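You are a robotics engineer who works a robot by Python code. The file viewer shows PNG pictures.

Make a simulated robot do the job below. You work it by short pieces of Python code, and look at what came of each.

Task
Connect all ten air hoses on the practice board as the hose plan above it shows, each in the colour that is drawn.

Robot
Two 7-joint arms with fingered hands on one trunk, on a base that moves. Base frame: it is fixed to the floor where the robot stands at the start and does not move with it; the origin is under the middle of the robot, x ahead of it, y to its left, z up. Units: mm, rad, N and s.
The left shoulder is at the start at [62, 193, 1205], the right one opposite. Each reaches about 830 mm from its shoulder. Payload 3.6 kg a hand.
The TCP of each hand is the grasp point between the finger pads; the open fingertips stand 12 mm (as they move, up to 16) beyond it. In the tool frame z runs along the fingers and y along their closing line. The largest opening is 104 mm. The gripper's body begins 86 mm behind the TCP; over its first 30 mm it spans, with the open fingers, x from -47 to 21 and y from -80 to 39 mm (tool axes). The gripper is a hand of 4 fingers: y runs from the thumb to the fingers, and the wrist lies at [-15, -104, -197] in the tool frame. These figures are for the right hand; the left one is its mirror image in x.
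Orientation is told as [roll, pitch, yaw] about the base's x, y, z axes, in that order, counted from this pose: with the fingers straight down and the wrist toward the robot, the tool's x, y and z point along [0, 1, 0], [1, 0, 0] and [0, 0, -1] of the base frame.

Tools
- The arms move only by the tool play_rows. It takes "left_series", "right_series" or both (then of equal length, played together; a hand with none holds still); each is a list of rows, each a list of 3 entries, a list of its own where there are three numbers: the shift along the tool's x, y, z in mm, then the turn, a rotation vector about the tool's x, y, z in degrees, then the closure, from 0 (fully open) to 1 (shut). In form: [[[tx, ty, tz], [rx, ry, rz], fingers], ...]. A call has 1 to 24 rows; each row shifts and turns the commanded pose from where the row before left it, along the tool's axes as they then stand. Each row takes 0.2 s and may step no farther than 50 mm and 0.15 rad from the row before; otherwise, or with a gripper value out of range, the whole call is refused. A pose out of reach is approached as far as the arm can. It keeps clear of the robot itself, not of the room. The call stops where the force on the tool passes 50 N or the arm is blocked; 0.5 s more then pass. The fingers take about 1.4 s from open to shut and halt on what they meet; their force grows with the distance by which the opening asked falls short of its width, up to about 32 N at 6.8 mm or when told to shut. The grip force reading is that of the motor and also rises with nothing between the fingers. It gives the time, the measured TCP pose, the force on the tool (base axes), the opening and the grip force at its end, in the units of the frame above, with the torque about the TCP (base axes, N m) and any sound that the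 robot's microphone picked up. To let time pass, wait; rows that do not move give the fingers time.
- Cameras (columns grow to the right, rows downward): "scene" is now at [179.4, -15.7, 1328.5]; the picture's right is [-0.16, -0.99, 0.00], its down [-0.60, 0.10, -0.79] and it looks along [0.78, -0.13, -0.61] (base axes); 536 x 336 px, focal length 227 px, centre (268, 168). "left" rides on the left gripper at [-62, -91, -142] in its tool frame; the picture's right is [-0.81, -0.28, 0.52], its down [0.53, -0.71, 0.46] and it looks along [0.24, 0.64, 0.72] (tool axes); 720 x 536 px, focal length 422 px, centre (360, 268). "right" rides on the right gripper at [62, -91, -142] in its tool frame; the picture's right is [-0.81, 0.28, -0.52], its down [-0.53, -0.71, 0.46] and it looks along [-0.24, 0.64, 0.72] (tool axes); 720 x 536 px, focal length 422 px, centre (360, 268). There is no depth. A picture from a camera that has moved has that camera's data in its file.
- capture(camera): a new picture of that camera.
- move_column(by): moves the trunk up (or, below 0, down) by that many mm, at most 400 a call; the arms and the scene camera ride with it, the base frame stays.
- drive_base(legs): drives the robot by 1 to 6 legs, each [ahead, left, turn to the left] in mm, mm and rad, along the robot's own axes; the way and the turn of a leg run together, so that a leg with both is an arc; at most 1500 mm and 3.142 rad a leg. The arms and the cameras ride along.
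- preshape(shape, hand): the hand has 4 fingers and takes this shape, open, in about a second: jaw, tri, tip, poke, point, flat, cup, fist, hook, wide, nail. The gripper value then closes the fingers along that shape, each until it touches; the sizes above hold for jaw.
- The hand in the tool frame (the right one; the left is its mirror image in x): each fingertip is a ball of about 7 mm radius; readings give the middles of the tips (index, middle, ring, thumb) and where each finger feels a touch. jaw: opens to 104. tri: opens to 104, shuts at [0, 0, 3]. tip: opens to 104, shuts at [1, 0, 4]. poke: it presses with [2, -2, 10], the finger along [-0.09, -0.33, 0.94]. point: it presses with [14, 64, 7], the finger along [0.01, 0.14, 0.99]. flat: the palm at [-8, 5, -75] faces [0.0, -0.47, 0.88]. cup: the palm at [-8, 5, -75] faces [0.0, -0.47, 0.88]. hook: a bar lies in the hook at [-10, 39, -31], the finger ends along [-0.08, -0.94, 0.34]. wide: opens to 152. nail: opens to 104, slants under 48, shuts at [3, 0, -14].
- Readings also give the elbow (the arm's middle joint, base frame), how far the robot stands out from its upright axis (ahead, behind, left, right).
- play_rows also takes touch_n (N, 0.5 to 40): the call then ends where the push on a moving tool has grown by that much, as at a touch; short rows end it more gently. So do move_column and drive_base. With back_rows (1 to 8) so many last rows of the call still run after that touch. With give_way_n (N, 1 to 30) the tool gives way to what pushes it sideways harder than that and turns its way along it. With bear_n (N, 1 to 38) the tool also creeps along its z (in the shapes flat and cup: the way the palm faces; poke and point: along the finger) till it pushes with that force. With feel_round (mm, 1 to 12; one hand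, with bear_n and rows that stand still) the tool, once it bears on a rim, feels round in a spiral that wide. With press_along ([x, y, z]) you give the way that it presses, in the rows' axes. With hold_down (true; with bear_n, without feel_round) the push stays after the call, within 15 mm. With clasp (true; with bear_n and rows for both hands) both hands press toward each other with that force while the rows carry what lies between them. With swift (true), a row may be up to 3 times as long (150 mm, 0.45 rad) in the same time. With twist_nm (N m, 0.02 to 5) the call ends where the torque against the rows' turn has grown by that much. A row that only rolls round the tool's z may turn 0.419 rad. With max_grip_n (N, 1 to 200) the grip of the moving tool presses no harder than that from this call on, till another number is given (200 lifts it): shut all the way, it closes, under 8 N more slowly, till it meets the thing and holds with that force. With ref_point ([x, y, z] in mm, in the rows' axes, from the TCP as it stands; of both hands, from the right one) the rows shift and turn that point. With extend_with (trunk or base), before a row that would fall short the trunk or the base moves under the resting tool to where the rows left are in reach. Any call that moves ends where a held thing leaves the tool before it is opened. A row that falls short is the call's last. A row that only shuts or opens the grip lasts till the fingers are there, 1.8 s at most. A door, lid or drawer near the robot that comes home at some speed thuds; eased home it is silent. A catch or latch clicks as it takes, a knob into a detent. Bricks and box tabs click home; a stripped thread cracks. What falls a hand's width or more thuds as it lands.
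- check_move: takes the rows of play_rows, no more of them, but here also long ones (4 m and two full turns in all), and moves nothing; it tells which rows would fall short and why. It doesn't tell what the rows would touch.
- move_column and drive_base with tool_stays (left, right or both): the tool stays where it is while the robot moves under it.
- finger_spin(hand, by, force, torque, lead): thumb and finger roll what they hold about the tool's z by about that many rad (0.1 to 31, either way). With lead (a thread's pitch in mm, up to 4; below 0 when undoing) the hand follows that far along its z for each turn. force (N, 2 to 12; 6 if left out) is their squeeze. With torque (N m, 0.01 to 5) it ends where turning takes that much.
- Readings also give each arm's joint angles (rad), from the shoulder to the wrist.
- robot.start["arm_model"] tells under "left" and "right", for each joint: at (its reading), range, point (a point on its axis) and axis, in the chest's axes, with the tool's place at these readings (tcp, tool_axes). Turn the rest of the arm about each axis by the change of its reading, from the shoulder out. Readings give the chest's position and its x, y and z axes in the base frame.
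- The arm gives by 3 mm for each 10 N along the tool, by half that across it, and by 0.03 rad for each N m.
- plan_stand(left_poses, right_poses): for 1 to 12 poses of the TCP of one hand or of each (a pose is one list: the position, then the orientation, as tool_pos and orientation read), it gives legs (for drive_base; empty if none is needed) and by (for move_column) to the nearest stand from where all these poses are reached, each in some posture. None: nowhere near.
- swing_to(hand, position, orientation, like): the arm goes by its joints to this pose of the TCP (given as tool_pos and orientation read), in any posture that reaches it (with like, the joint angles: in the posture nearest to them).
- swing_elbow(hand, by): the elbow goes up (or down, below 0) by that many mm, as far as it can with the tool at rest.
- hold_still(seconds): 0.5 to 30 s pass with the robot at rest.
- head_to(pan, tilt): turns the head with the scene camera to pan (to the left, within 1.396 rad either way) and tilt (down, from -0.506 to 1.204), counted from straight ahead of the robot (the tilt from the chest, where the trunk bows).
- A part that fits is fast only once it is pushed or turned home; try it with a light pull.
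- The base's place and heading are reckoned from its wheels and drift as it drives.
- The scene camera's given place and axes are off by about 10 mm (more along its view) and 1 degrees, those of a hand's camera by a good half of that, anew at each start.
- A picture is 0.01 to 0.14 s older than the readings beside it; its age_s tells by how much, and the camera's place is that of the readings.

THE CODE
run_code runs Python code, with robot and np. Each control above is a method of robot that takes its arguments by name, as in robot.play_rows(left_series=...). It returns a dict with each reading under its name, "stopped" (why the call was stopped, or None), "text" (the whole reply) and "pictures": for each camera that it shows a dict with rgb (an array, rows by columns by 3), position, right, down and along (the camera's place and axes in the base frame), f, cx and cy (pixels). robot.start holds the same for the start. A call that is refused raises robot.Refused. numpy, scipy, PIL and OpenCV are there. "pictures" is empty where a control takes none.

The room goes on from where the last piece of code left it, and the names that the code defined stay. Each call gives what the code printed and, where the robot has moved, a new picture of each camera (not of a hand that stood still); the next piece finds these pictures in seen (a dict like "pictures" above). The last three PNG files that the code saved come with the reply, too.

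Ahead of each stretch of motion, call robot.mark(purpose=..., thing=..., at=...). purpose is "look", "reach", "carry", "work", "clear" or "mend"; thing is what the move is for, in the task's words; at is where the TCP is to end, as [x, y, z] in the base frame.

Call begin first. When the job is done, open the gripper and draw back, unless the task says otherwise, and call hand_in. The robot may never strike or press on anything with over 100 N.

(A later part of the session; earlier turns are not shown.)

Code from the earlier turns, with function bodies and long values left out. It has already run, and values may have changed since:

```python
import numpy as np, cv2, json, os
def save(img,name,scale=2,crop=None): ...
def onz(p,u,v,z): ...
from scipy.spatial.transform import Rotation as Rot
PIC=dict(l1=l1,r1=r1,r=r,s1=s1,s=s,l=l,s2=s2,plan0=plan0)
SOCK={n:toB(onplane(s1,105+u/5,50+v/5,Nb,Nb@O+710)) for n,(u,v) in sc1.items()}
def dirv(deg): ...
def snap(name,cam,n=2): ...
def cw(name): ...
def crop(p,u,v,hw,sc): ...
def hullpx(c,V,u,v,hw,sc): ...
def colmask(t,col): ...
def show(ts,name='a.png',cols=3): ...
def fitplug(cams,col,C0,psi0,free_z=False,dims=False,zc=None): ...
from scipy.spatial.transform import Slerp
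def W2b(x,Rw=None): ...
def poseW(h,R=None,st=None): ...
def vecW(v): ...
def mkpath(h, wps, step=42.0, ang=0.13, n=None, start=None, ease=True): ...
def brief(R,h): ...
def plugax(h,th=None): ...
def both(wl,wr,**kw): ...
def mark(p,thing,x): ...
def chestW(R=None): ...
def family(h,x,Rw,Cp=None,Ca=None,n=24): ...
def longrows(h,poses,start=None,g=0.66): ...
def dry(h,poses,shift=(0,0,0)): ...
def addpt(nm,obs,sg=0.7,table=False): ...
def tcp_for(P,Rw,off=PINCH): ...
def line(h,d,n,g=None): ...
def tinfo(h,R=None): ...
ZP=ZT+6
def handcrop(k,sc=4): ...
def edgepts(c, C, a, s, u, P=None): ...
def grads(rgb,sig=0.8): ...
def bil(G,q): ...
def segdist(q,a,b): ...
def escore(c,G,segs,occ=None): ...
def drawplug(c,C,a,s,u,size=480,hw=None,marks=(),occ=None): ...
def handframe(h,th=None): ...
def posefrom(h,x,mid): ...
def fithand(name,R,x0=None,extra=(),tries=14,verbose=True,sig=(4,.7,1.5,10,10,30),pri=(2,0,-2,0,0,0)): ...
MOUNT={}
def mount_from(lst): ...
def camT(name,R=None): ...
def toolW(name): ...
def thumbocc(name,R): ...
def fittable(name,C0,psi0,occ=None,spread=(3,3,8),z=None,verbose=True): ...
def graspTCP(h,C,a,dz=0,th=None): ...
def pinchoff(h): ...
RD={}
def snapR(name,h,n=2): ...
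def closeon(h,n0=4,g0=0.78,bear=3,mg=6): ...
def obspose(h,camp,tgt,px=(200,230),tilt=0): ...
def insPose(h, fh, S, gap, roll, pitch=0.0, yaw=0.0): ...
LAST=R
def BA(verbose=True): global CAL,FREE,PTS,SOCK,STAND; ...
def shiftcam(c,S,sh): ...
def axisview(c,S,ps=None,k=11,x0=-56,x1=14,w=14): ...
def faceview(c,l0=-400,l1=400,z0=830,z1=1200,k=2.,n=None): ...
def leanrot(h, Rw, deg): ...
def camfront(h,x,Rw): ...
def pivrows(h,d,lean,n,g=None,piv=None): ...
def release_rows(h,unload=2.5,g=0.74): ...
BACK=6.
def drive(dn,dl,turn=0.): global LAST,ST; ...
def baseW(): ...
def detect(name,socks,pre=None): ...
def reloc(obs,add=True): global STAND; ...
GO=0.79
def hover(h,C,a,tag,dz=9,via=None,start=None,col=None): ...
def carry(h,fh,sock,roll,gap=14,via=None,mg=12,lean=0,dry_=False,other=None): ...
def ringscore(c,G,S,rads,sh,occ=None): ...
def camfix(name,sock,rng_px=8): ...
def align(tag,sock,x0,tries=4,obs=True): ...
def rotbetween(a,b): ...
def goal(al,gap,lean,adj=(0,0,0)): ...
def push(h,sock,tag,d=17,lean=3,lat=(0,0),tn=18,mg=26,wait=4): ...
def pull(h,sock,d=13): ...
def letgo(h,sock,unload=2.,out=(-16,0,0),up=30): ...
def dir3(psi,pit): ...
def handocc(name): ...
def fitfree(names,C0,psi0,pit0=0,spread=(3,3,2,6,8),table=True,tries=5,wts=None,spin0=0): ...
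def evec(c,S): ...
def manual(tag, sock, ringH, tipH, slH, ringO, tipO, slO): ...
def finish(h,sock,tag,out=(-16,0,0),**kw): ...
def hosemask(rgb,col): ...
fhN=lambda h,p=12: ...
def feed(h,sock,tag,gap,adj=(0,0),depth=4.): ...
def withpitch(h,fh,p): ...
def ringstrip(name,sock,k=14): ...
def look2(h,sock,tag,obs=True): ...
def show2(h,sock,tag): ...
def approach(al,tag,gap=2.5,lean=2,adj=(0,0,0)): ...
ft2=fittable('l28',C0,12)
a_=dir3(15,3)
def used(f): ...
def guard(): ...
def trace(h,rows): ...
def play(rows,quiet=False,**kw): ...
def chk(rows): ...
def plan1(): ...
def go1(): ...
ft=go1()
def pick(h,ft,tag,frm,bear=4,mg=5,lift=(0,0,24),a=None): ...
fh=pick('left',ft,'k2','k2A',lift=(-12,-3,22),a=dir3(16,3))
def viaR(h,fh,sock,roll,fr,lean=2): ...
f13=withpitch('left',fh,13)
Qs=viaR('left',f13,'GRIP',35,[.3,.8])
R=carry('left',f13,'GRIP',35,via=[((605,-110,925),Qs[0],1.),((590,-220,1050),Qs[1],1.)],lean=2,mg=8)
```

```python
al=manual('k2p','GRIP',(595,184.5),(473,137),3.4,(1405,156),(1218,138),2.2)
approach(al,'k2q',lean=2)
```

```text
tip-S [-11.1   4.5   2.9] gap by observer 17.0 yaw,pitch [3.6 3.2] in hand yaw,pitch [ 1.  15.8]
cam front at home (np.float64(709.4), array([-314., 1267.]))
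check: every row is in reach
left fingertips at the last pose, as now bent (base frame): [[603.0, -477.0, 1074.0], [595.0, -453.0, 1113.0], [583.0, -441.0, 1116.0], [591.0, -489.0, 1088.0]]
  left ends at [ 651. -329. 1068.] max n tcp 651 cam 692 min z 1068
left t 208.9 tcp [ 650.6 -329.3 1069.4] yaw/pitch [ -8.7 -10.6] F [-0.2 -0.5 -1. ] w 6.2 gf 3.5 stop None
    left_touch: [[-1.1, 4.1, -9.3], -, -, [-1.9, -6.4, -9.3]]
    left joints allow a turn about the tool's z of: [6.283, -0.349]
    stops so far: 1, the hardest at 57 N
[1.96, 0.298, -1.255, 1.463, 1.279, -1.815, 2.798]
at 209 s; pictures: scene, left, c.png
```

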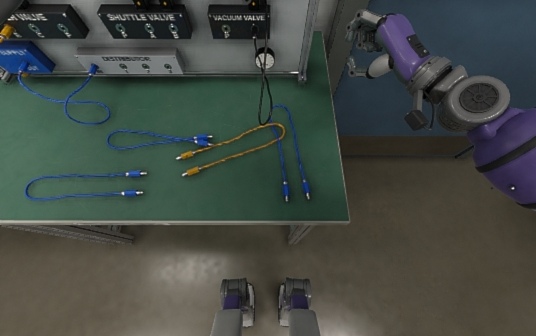

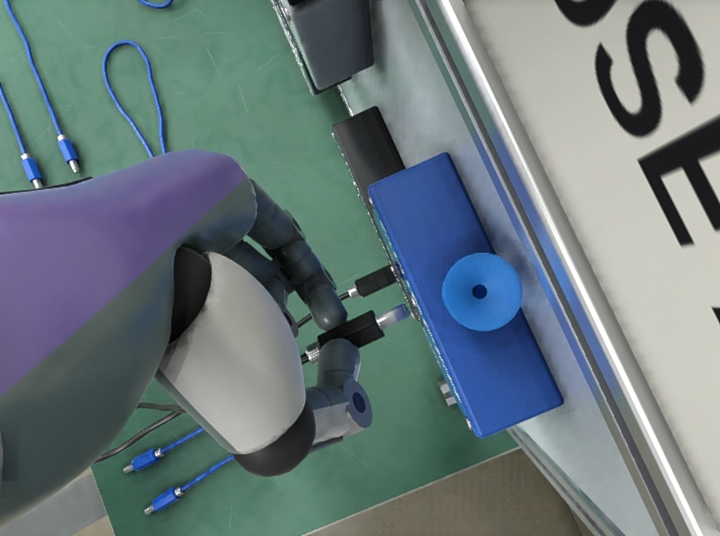

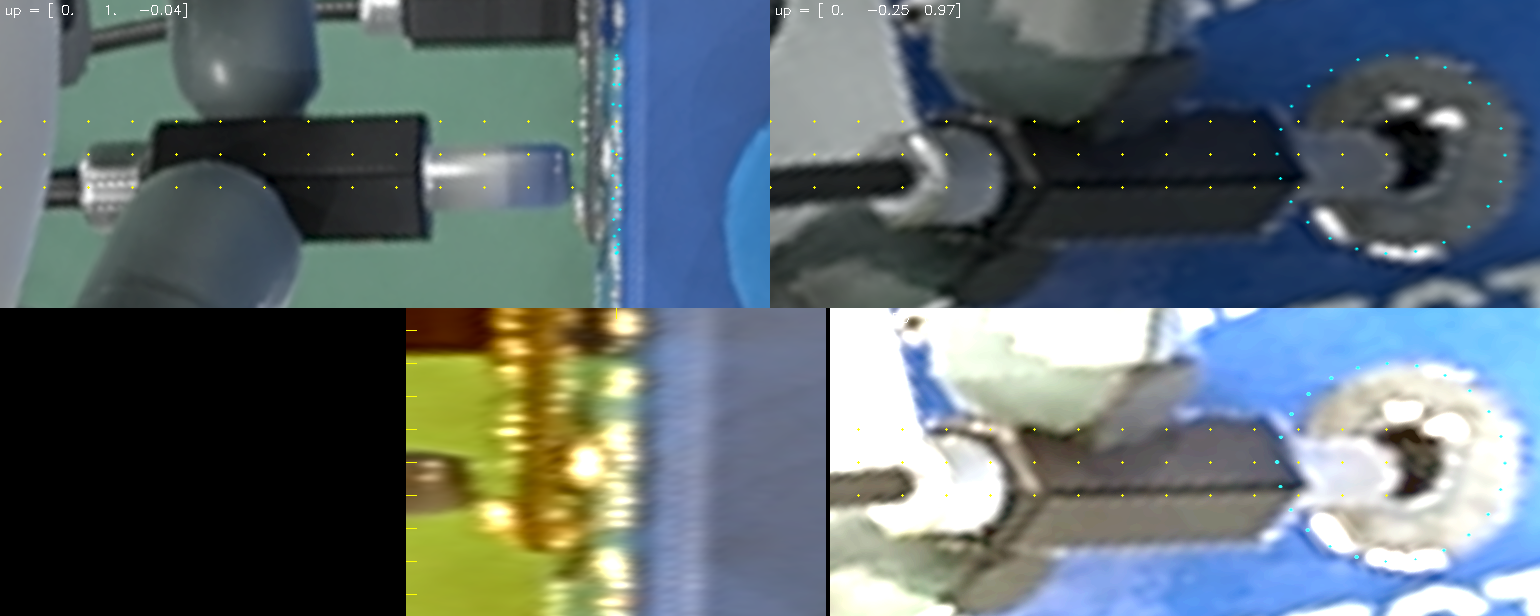

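```python
ims=feed('left','GRIP','k2r',2.8,(0,.6))
```

```text
left t 210.6 tcp [ 656.5 -329.5 1069.1] yaw/pitch [ -8.7 -10.5] F [-1.3 -0.8 -1.2] w 6.4 gf 3.1 stop None
    left_touch: [[-1.4, 3.3, -8.4], -, -, [-4.8, -6.8, -10.2]]
    left joints allow a turn about the tool's z of: [6.283, -0.349]
    stops so far: 1, the hardest at 57 N
  tips W [ 655.9 -313.6 1073.7] [ 654.5 -331.  1088.7] tool [-2.5, 10.3, -12.7] [-2.1, -12.6, -15.1] M [-0.03  0.02 -0.04]
at 211 s; pictures: scene, left, a.png
```

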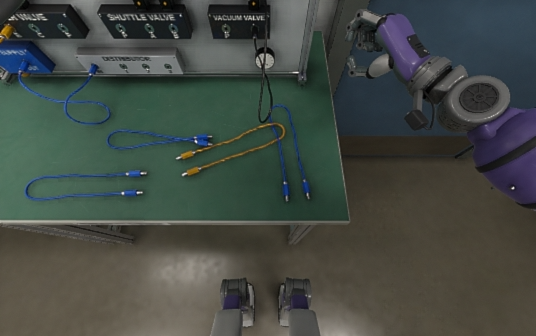

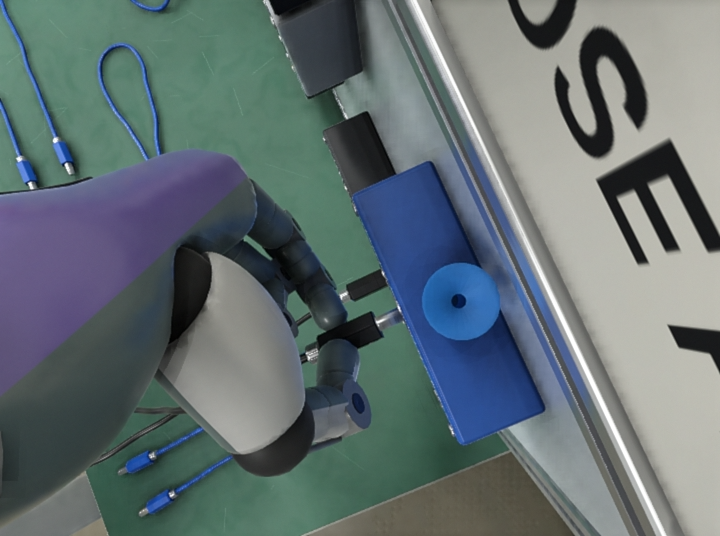

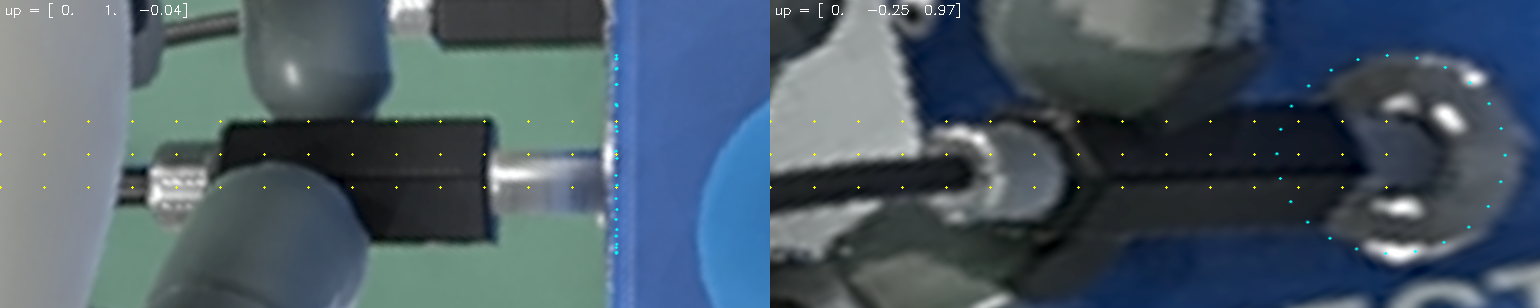

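```python
w=finish('left','GRIP','k2s',out=(-26,0,0),lat=(.3,.6))
if w is not None:
    play({'left':mkpath('left',[w])});snap('s15','scene',3);snapR('l29','left',3);save(PIC['s15']['rgb'],'b.png',3,(60,20,380,230))
```

```text
left t 214.4 tcp [ 670.1 -329.  1069.7] yaw/pitch [-7.2 -8.5] F [-11.4  -1.4  -1.5] w 4.0 gf 25.9 stop None
    left_touch: [[-3.2, 4.9, -9.3], -, -, [-2.7, -6.1, -10.3]]
    left joints allow a turn about the tool's z of: [6.283, -0.524]
    heard: snap
    stops so far: 1, the hardest at 57 N
  tips W [ 670.8 -314.  1075.6] [ 666.3 -329.6 1088.3] tool [-4.4, 8.9, -12.7] [-0.8, -11.2, -15.3] M [ 0.   -0.08  0.  ]
left t 215.6 tcp [ 667.9 -328.8 1069.1] yaw/pitch [-7.1 -8.3] F [ 7.  -4.1 -0.7] w 4.1 gf 26.6 stop None
    left_touch: [[-5.5, 4.1, -7.6], -, -, [-4.8, -7.4, -8.7]]
    left joints allow a turn about the tool's z of: [6.283, -0.349]
    stops so far: 1, the hardest at 57 N
  hand moved [-2.2  0.1 -0.6]
left t 217.2 tcp [ 648.2 -313.1 1092.6] yaw/pitch [-6.9 -7.8] F [-0.2 -0.1  0.1] w 26.2 gf 0.1 stop None
    left joints allow a turn about the tool's z of: [6.283, -0.349]
    stops so far: 1, the hardest at 57 N
at 217 s; pictures: scene, left, a.png, b.png
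```

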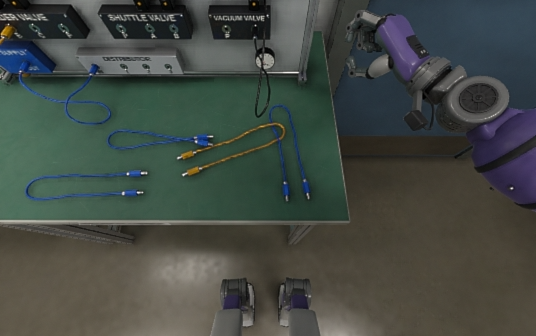

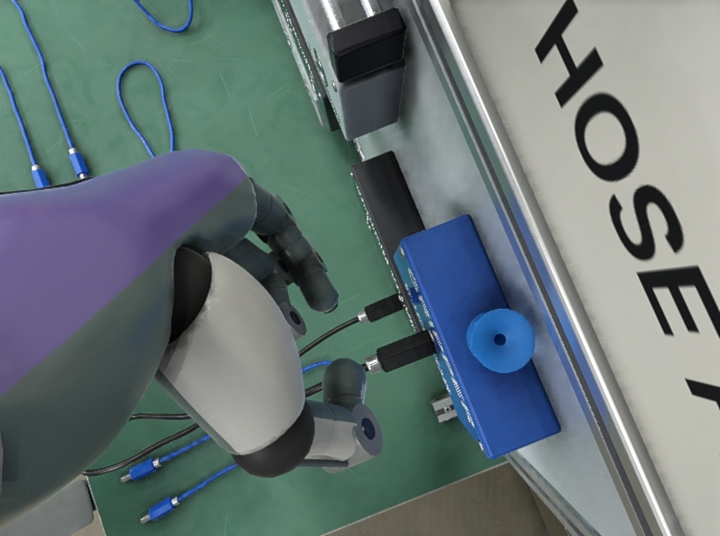

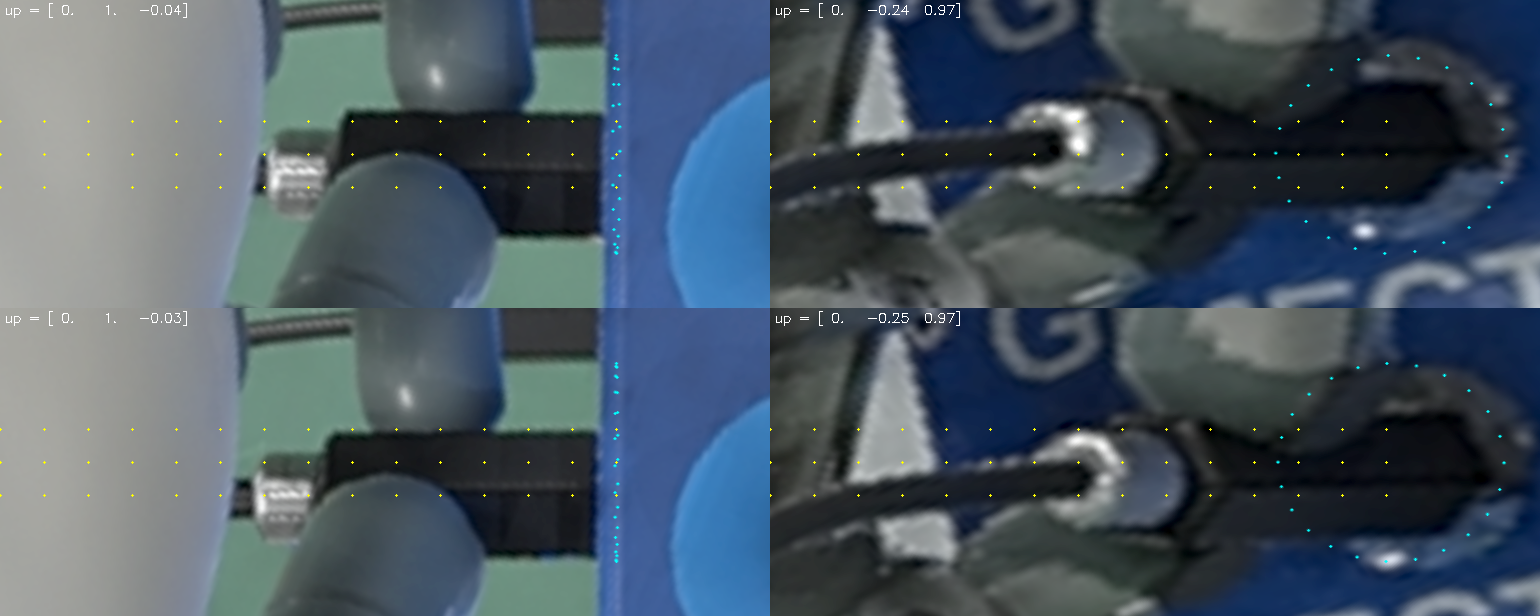

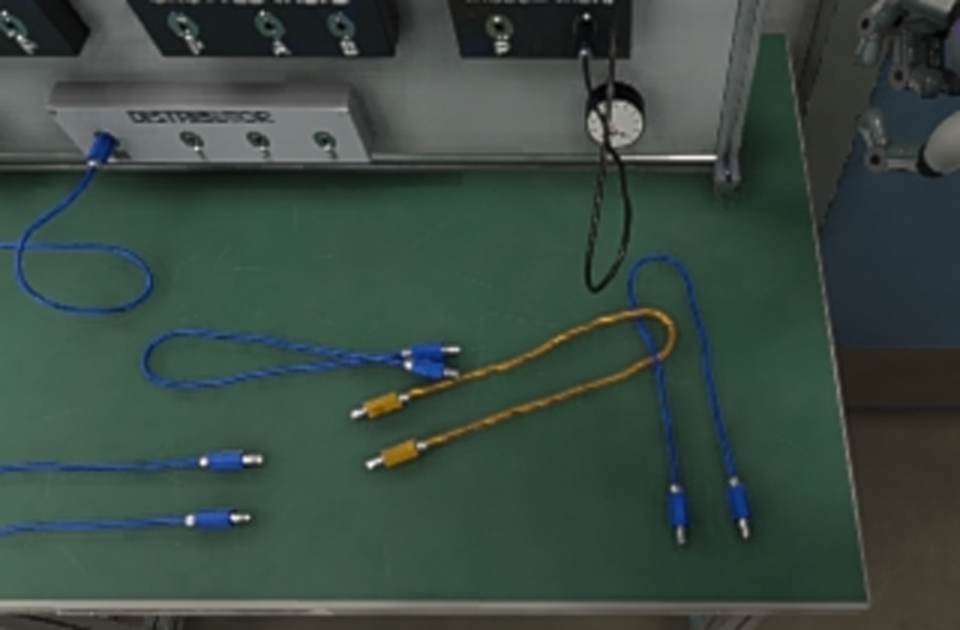

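```python
snap('s15','scene',10);snapR('r16','right',3)
c=cw('s15');show([crop(c,200,143,30,10),crop(c,135,183,30,10)],'a.png');save(PIC['r16']['rgb'],'b.png',1.5)
for nm,(u,v) in dict(H3a=(202.5,137),H3b=(202.7,143),H2a=(135,173.3),H2b=(130,193),Ya=(187,155),Yb=(193,171),H4a=(286,189.5),H4b=(306,186.5)).items(): print(nm,onz(c,u,v,ZP).round(0))
for C,psi in (((426,-35,ZP),-90),((380,-37,ZP),-90),((510,-172,ZP),-100)):
    xg,Rg=graspTCP('left',np.array(C),dirv(psi),1);print(C,dry('left',[(np.array([560,-200,1080.]),poseW('left')[1]),(xg+[0,0,80],Rg),(xg,Rg)]))
```

```text
H3a [ 517. -173.  827.]
H3b [ 500. -175.  827.]
H2a [424. -33. 827.]
H2b [378. -33. 827.]
Ya [ 469. -142.  827.]
Yb [ 428. -161.  827.]
H4a [ 382. -367.  827.]
H4b [ 389. -411.  827.]
(426, -35, 826.8) every row is in reach
(380, -37, 826.8) left hand would fall short: row 2 (row 2: joint 4 at its end (1 is at the shoulder); short by 168.0 mm and 0.873 rad; another posture of the arm reaches the last pose; with extend_with the robot looks for a place from which the ro
(510, -172, 826.8) every row is in reach
at 217 s; pictures: scene, a.png, b.png
```

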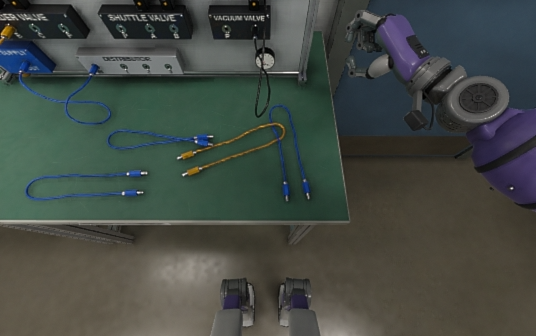

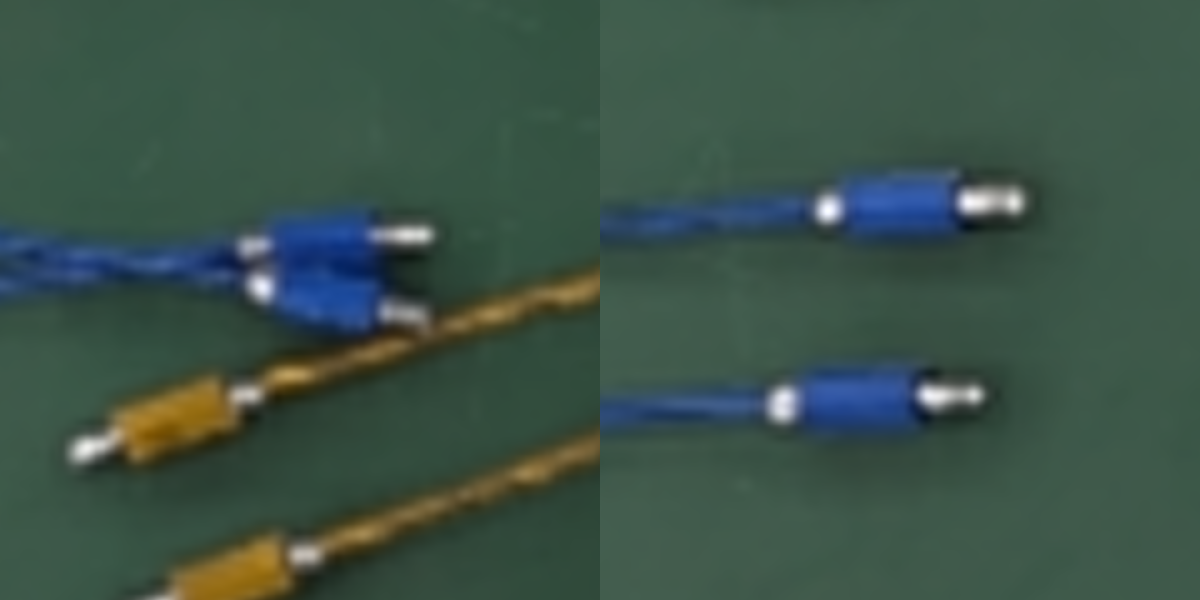

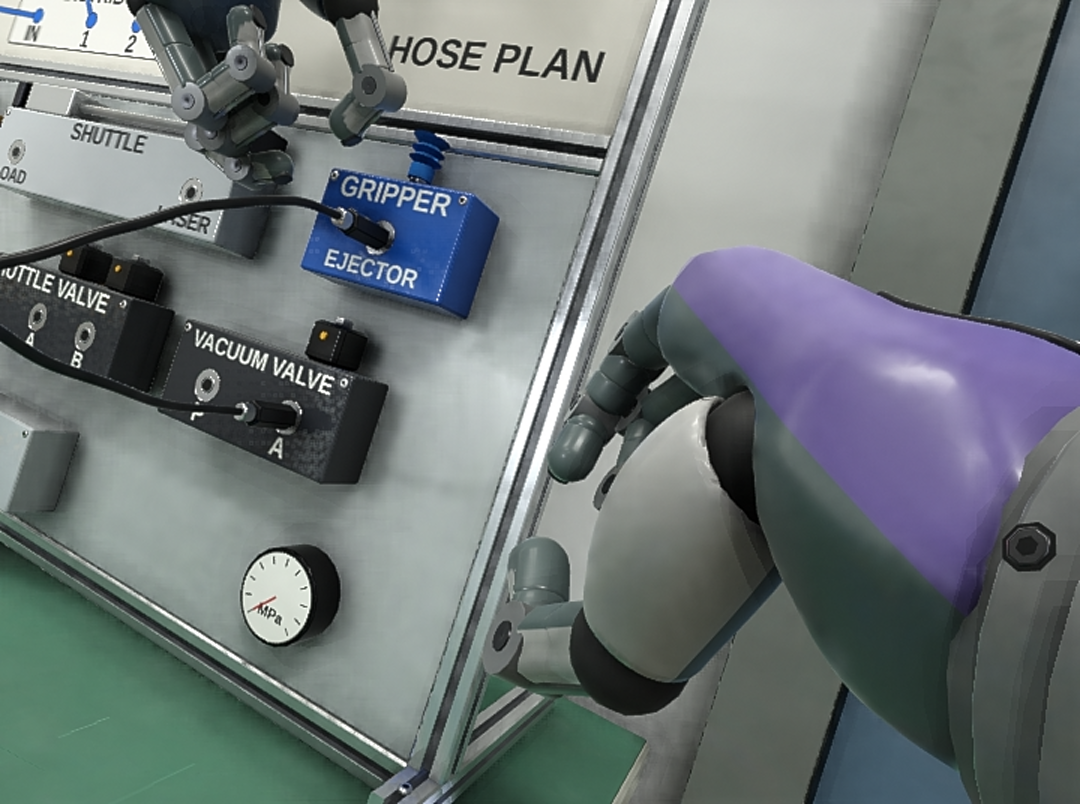

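```python
def tst(h,C,psi,shift=(0,0,0),pre=None):
    xg,Rg=graspTCP(h,np.array([C[0],C[1],ZP]),dirv(psi),1);p,Q=poseW(h)
    Qm=Slerp([0,1],Rot.from_matrix([Q,Rg]))(.5).as_matrix()
    pre=np.array([520,p[1]/2+C[1]/2,1050.]) if pre is None else np.array(pre,float)
    print(h,C,psi,shift,'->',dry(h,[(pre,Qm),(xg+[0,0,80],Rg),(xg,Rg)],shift)[:200])
for sh in ((0,0,0),(-50,0,0),(-50,-80,0)):
    tst('left',(382,-367),-176,sh);tst('left',(389,-411),-172,sh)
for sh in ((-40,0,0),(-70,0,0),(0,100,0),(-40,100,0)):
    tst('left',(378,-33),-87,sh)
for sh in ((0,0,0),(-40,0,0),(0,70,0),(0,130,0)):
    tst('right',(382,-367),184,sh);tst('right',(469,-142),115,sh);tst('right',(428,-161),115,sh)
```

```text
left (382, -367) -176 (0, 0, 0) -> every row is in reach
left (389, -411) -172 (0, 0, 0) -> every row is in reach
left (382, -367) -176 (-50, 0, 0) -> every row is in reach
left (389, -411) -172 (-50, 0, 0) -> every row is in reach
left (382, -367) -176 (-50, -80, 0) -> every row is in reach
left (389, -411) -172 (-50, -80, 0) -> every row is in reach
left (378, -33) -87 (-40, 0, 0) -> every row is in reach
left (378, -33) -87 (-70, 0, 0) -> every row is in reach
left (378, -33) -87 (0, 100, 0) -> left hand would fall short: row 2, 3 (row 2: joint 4 at its end (1 is at the shoulder); short by 198.0 mm and 0.611 rad; another posture of the arm reaches the last pose; with extend_with the robot lo
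left (378, -33) -87 (-40, 100, 0) -> left hand would fall short: row 2, 3 (row 2: joint 4 at its end (1 is at the shoulder); short by 125.0 mm and 0.384 rad; another posture of the arm reaches the last pose; with extend_with the robot lo
right (382, -367) 184 (0, 0, 0) -> every row is in reach
right (469, -142) 115 (0, 0, 0) -> every row is in reach
right (428, -161) 115 (0, 0, 0) -> every row is in reach
right (382, -367) 184 (-40, 0, 0) -> every row is in reach
right (469, -142) 115 (-40, 0, 0) -> every row is in reach
right (428, -161) 115 (-40, 0, 0) -> every row is in reach
right (382, -367) 184 (0, 70, 0) -> every row is in reach
right (469, -142) 115 (0, 70, 0) -> every row is in reach
right (428, -161) 115 (0, 70, 0) -> every row is in reach
right (382, -367) 184 (0, 130, 0) -> every row is in reach
right (469, -142) 115 (0, 130, 0) -> every row is in reach
right (428, -161) 115 (0, 130, 0) -> every row is in reach
at 217 s; pictures: scene
```

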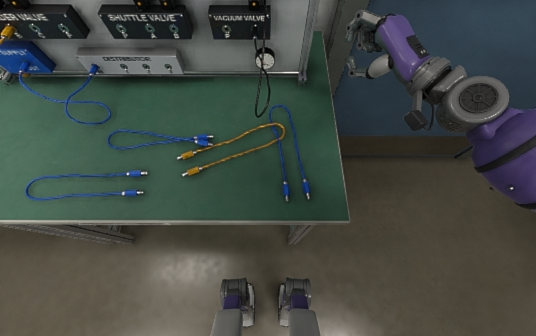

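```python
FH0={'left':withpitch('left',fh,15)}
def mirrorfh(f): return dict(f,a=f['a']*[-1,1,1],tip=f['tip']*[-1,1,1])
FH0['right']=mirrorfh(FH0['left'])
def inspose(h,sock,roll,gap=-13,lean=2):
    f=FH0[h];x1,R1=insPose(h,f,SOCK[sock],gap,roll);t=x1+R1@f['tip'];R1=leanrot(h,R1,lean)@R1;return t-R1@f['tip'],R1
def tsti(h,sock,roll,shift=(0,0,0),lean=2):
    x1,R1=inspose(h,sock,roll,lean=lean);print(h,sock,roll,shift,camfront(h,x1,R1),'wrist',(x1+R1@[15 if h=='left' else -15,-104,-197]).round(0),dry(h,[(x1+[-90,0,20],R1),(x1,R1)],shift)[:160])
for r in (35,):tsti('left','vP',r,(-45,0,0))
for r in (35,50,60,71):tsti('left','d2',r,(-45,0,0))
for r in (35,50,60,71):tsti('left','d2',r,(0,0,0),lean=9)
print(poseW('right')[0]+poseW('right')[1]@MOUNT['right'][1])
```

```text
left vP 35 (-45, 0, 0) (np.float64(709.0), array([-234., 1169.])) wrist [ 604. -224. 1182.] every row is in reach
left d2 35 (-45, 0, 0) (np.float64(709.0), array([ -19., 1072.])) wrist [ 604.   -8. 1085.] every row is in reach
left d2 50 (-45, 0, 0) (np.float64(709.0), array([  30., 1063.])) wrist [ 604.   44. 1074.] every row is in reach
left d2 60 (-45, 0, 0) (np.float64(709.0), array([  60., 1051.])) wrist [ 604.   76. 1059.] every row is in reach
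left d2 71 (-45, 0, 0) (np.float64(709.0), array([  91., 1031.])) wrist [ 604.  107. 1036.] every row is in reach
left d2 35 (0, 0, 0) (np.float64(689.2), array([ -20., 1070.])) wrist [ 583.  -16. 1075.] every row is in reach
left d2 50 (0, 0, 0) (np.float64(689.2), array([  29., 1062.])) wrist [ 583.   34. 1065.] every row is in reach
left d2 60 (0, 0, 0) (np.float64(689.2), array([  59., 1050.])) wrist [ 583.   64. 1052.] every row is in reach
left d2 71 (0, 0, 0) (np.float64(689.2), array([  89., 1030.])) wrist [ 583.   95. 1032.] every row is in reach
[ 437.23 -529.52 1019.5 ]
at 217 s; pictures: scene
```

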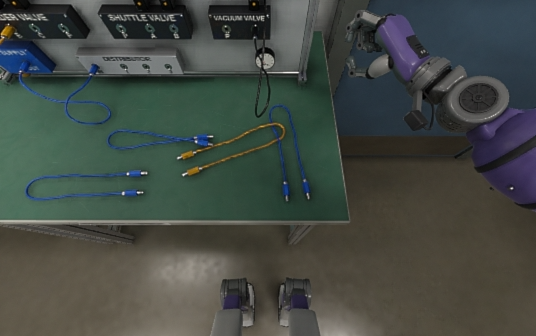

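```python
ft2=fittable('k2ph',onz(cw('k2ph'),37,158,ZP),-87)
mark('reach','plug of a blue hose',ft2['C'])
drive(-45,0)
def go2():
    h='left';xg,Rg=graspTCP(h,ft2['C'],ft2['a'],9);p,Q=poseW(h);Qm=Slerp([0,1],Rot.from_matrix([Q,Rg]))([.15,.8]).as_matrix()
    return hover(h,ft2['C'],ft2['a'],'b2A',via=[((575,-225,1085),Qm[0],GO),((425,-70,940),Qm[1],GO)])
ft=go2()
```

```text
k2ph plug [374.8 -34.  826.8] psi -87.7 spin -4 score [-370, -370, -370, -370, -370]
drive None [  31.4 -324.    -0.2]
check: every row is in reach
left fingertips at the last pose, as now bent (base frame): [[612.0, -94.0, 837.0], [610.0, -59.0, 862.0], [620.0, -43.0, 862.0], [581.0, -67.0, 838.0]]
  left ends at [376. -32. 824.] max n tcp 600 cam 627 min z 824
left t 222.3 tcp [374.2 -32.7 825.2] yaw/pitch [-87.8   0.2] F [-0.3 -0.4 -0.3] w 21.9 gf 0.1 stop None
    left joints allow a turn about the tool's z of: [0.0, -2.443]
    stops so far: 1, the hardest at 57 N
b2A plug [378.1 -36.9 826.8] psi -88.2 spin 3 score [-696, -696, -695, -694, -653]
at 222 s; pictures: scene, right, left, a.png
```

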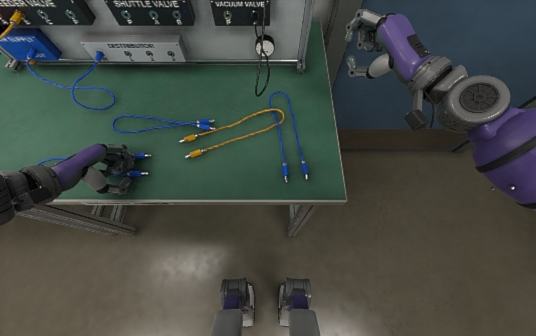

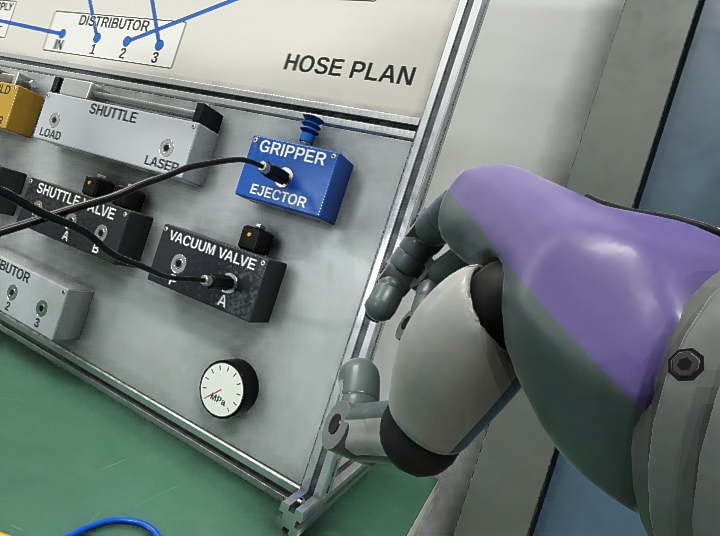

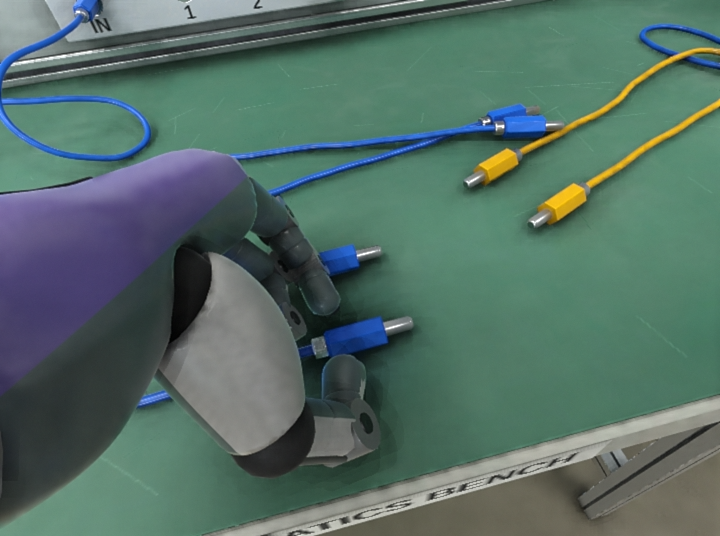

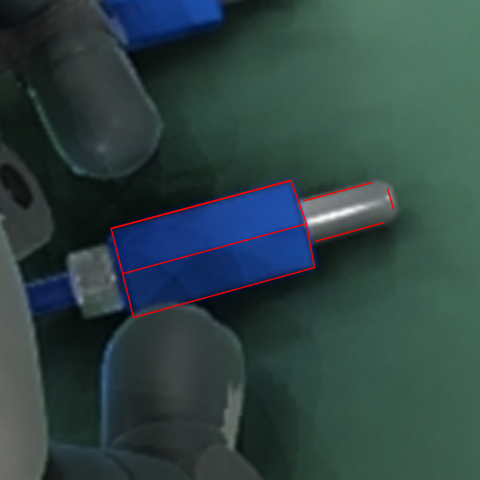

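```python
fh=pick('left',ft,'b2','b2A')
def held(h): return 3.5<LAST[h+'_grip_width']<9.5
if held('left'):
    f13=withpitch('left',fh,14);Qs=viaR('left',f13,'vP',35,[.2,.75])
    R=carry('left',f13,'vP',35,via=[((420,-70,950),Qs[0],1.),((545,-185,1000),Qs[1],1.)],lean=2,mg=8)
    if R is not None: show2('left','vP','b2p')
```

```text
left t 226.0 tcp [378.2 -35.9 814. ] yaw/pitch [-88.1  -0.3] F [-0.5 -0.6  3.4] w 8.4 gf 5.0 stop None
    left_touch: [[-2.1, 7.2, -11.1], -, -, [-2.0, -7.9, -12.9]]
    left joints allow a turn about the tool's z of: [0.0, -2.443]
    stops so far: 1, the hardest at 57 N
  tips W [388.  -31.4 828.1] [364.3 -32.2 829.5] tool [-2.8, 10.1, -14.3] [-3.6, -13.6, -15.8] M [-0.02 -0.03 -0.01]
left t 227.0 tcp [378.2 -35.2 836.1] yaw/pitch [-88.   -0.4] F [ 0.2 -0.1 -0.5] w 6.5 gf 2.8 stop None
    left_touch: [[-0.6, 4.0, -10.3], -, -, [-2.6, -8.0, -10.2]]
    left joints allow a turn about the tool's z of: [6.283, -2.269]
    stops so far: 1, the hardest at 57 N
  tips W [386.7 -32.3 850.9] [364.8 -30.9 850.8] tool [-4.5, 8.7, -14.3] [-2.6, -13.1, -15.3] M [ 0.01 -0.01 -0.02]
along,left,up,yaw,pitch,spin [ 5.8 -0.3 -2.6 -2.7  3.1  4.2]
along,left,up,yaw,pitch,spin [ 5.4 -0.9 -4.9 -1.7  6.8  3.5]
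cam front at home (np.float64(707.3), array([-233., 1169.]))
check: every row is in reach
left fingertips at the last pose, as now bent (base frame): [[654.0, -412.0, 977.0], [644.0, -389.0, 1013.0], [632.0, -377.0, 1017.0], [641.0, -424.0, 990.0]]
  left ends at [ 643. -245.  970.] max n tcp 643 cam 681 min z 853
left t 231.1 tcp [ 643.7 -245.4  970.2] yaw/pitch [ -6.7 -10.4] F [ 0.3  0.1 -0.2] w 4.9 gf 3.2 stop None
    left_touch: [[-1.1, 4.0, -9.1], -, -, [-3.5, -7.1, -11.5]]
    left joints allow a turn about the tool's z of: [6.283, -0.873]
    stops so far: 1, the hardest at 57 N
  tips W [ 643.9 -230.7  976.9] [ 642.7 -246.8  990. ] tool [-4.0, 8.2, -13.3] [-3.0, -12.5, -15.1] M [-0.02 -0.04 -0.01]
[1.758, 0.463, -1.248, 1.431, 1.119, -1.651, 2.63]
at 231 s; pictures: scene, left, a.png, c.png
```

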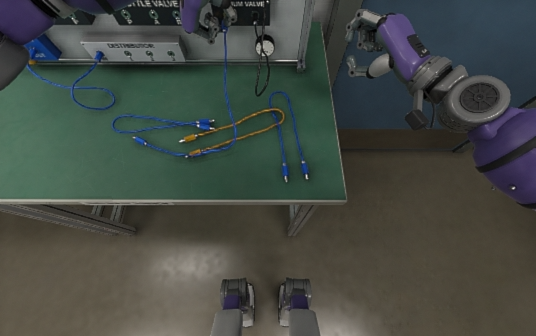

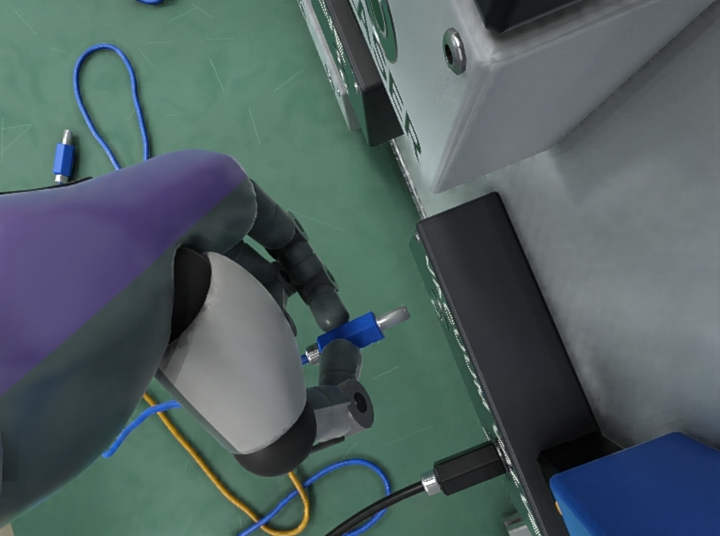

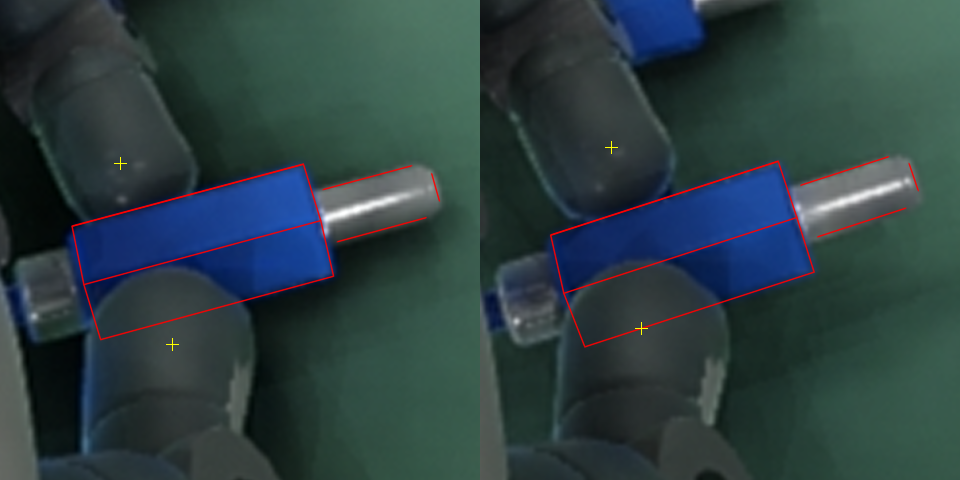

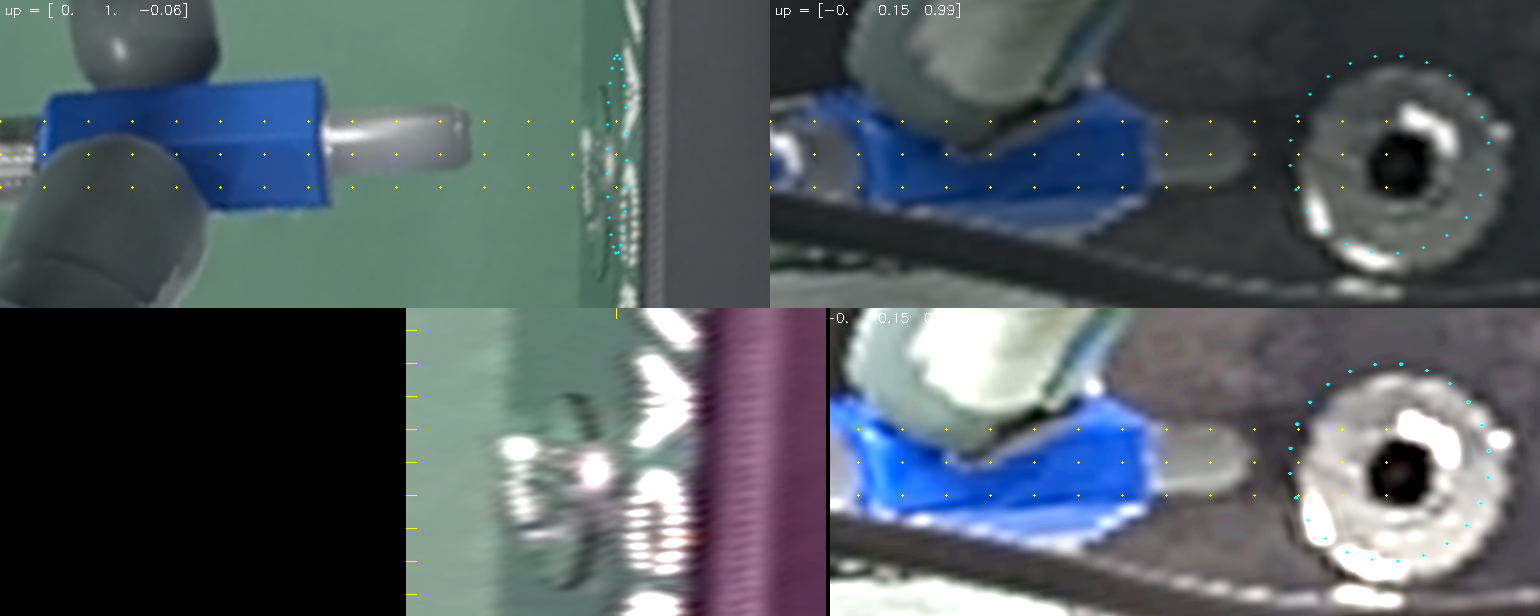

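```python
al=manual('b2p','vP',(604,184),(470,137),3.2,(1400,166),(1221,151),2.2)
approach(al,'b2q',lean=2)
```

```text
tip-S [-12.2   4.3   0.7] gap by observer 16.3 yaw,pitch [3.3 1.7] in hand yaw,pitch [ 1.2 15.6]
cam front at home (np.float64(708.5), array([-234., 1167.]))
check: every row is in reach
left fingertips at the last pose, as now bent (base frame): [[659.0, -422.0, 976.0], [651.0, -396.0, 1015.0], [639.0, -384.0, 1018.0], [646.0, -433.0, 990.0]]
  left ends at [ 653. -249.  970.] max n tcp 653 cam 693 min z 970
left t 232.2 tcp [ 653.6 -249.5  970.5] yaw/pitch [ -8.5 -10.3] F [-0.  -0.3 -0.9] w 4.8 gf 4.0 stop None
    left_touch: [[-2.2, 4.2, -8.6], -, -, [-4.2, -7.6, -9.5]]
    left joints allow a turn about the tool's z of: [3.84, -1.222]
    stops so far: 1, the hardest at 57 N
[1.765, 0.436, -1.25, 1.37, 1.117, -1.634, 2.571]
at 232 s; pictures: scene, left, c.png
```

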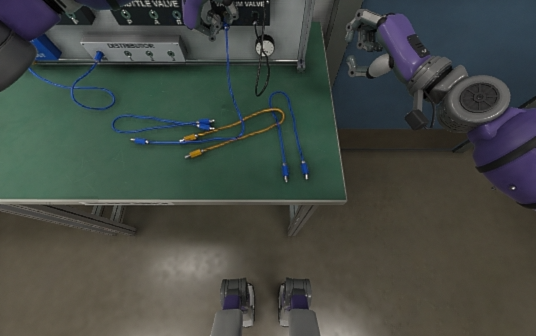

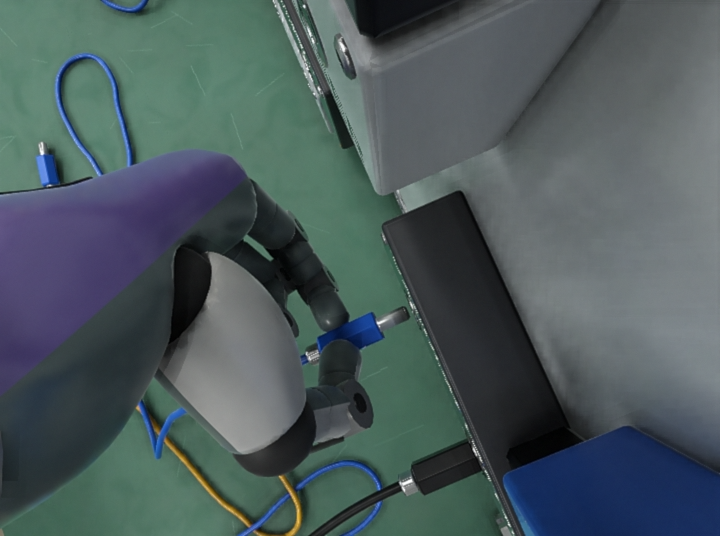

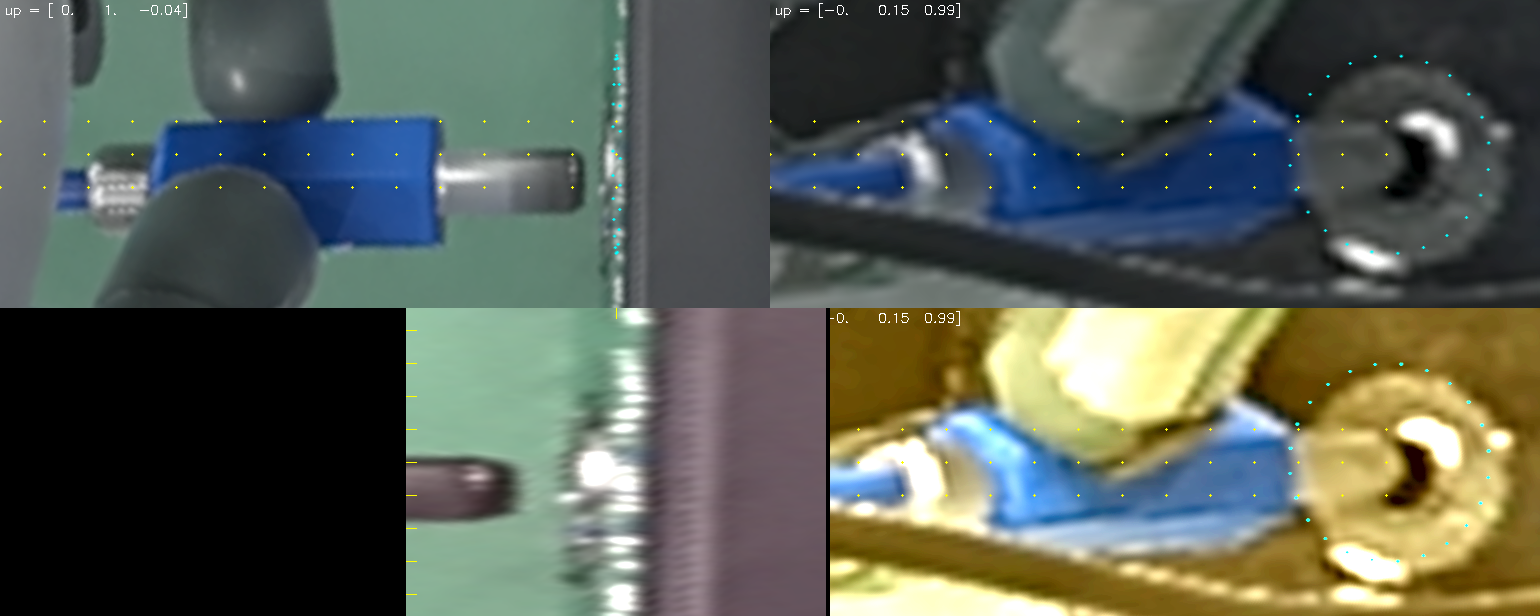

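```python
ims=feed('left','vP','b2r',2.3,(-.2,-.6))
```

```text
left t 233.7 tcp [ 657.1 -249.   969.3] yaw/pitch [ -8.5 -10.3] F [-2.7  0.7 -1.2] w 4.8 gf 6.2 stop None
    left_touch: [[-3.4, 3.5, -9.1], -, -, [-2.4, -7.0, -10.4]]
    left joints allow a turn about the tool's z of: [3.84, -1.047]
    stops so far: 1, the hardest at 57 N
  tips W [ 657.7 -234.3  975.9] [ 654.5 -250.9  988.6] tool [-4.0, 8.2, -13.3] [-1.4, -12.8, -14.8] M [-0.01  0.04  0.03]
at 234 s; pictures: scene, left, a.png
```

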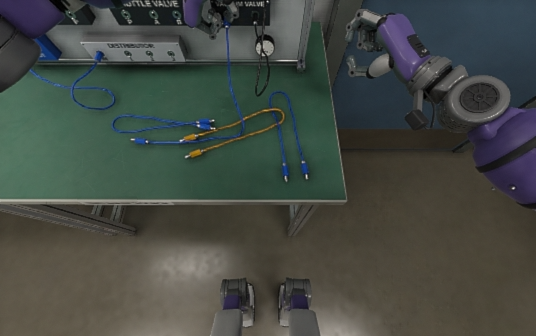

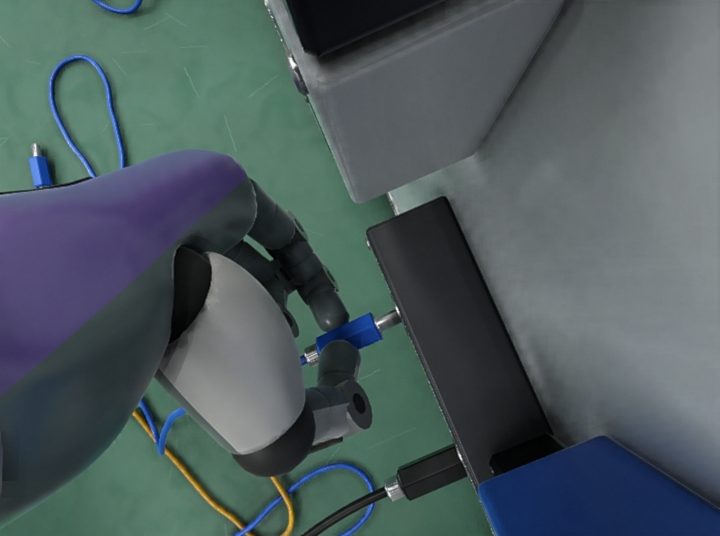

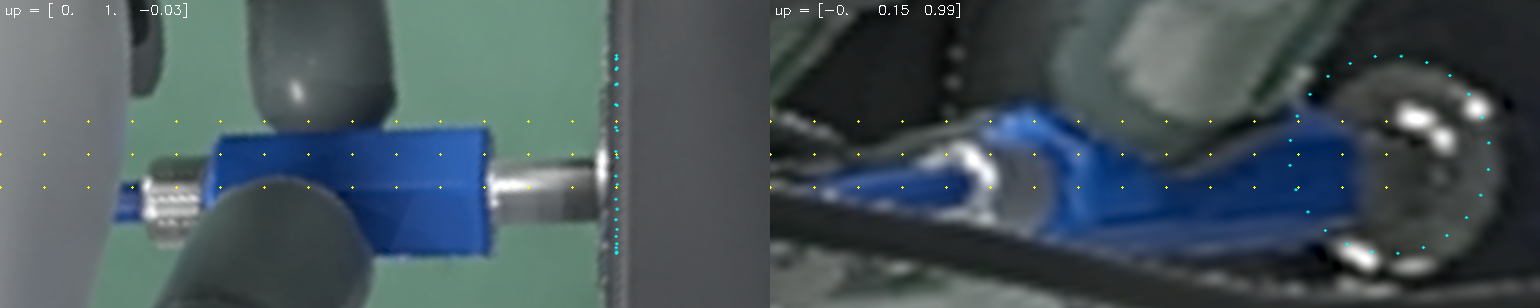

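```python
w=finish('left','vP','b2s',out=(-26,0,0),lat=(.3,.6))
if w is not None:
    play({'left':mkpath('left',[w])});snap('s16','scene',6);snapR('l30','left',3);save(PIC['s16']['rgb'],'b.png',4,(60,20,340,210))
```

```text
left t 237.4 tcp [ 670.9 -248.3  968.4] yaw/pitch [-6.9 -8.3] F [-16.    0.5   1. ] w 4.6 gf 26.1 stop None
    left_touch: [[-1.5, 3.8, -8.5], -, -, [-2.1, -7.5, -9.1]]
    left joints allow a turn about the tool's z of: [3.665, -1.047]
    heard: snap
    stops so far: 1, the hardest at 57 N
  tips W [ 669.7 -233.3  974.6] [ 666.8 -249.6  987.9] tool [-2.8, 8.7, -13.5] [-0.8, -12.3, -15.7] M [ 0.02 -0.12  0.06]
left t 238.6 tcp [ 667.4 -248.7  969. ] yaw/pitch [-6.9 -8. ] F [ 7.7 -1.7 -0.1] w 3.3 gf 26.1 stop None
    left_touch: [[-3.8, 4.1, -7.9], -, -, [-4.8, -6.7, -10.0]]
    left joints allow a turn about the tool's z of: [3.84, -1.222]
    stops so far: 1, the hardest at 57 N
  hand moved [-3.5 -0.4  0.6]
left t 240.3 tcp [ 649.7 -232.4  993.6] yaw/pitch [-6.8 -8.1] F [ 0.2 -0.1 -0.8] w 25.6 gf 0.1 stop None
    left joints allow a turn about the tool's z of: [6.283, -0.873]
    stops so far: 1, the hardest at 57 N
at 240 s; pictures: scene, left, a.png, b.png
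```

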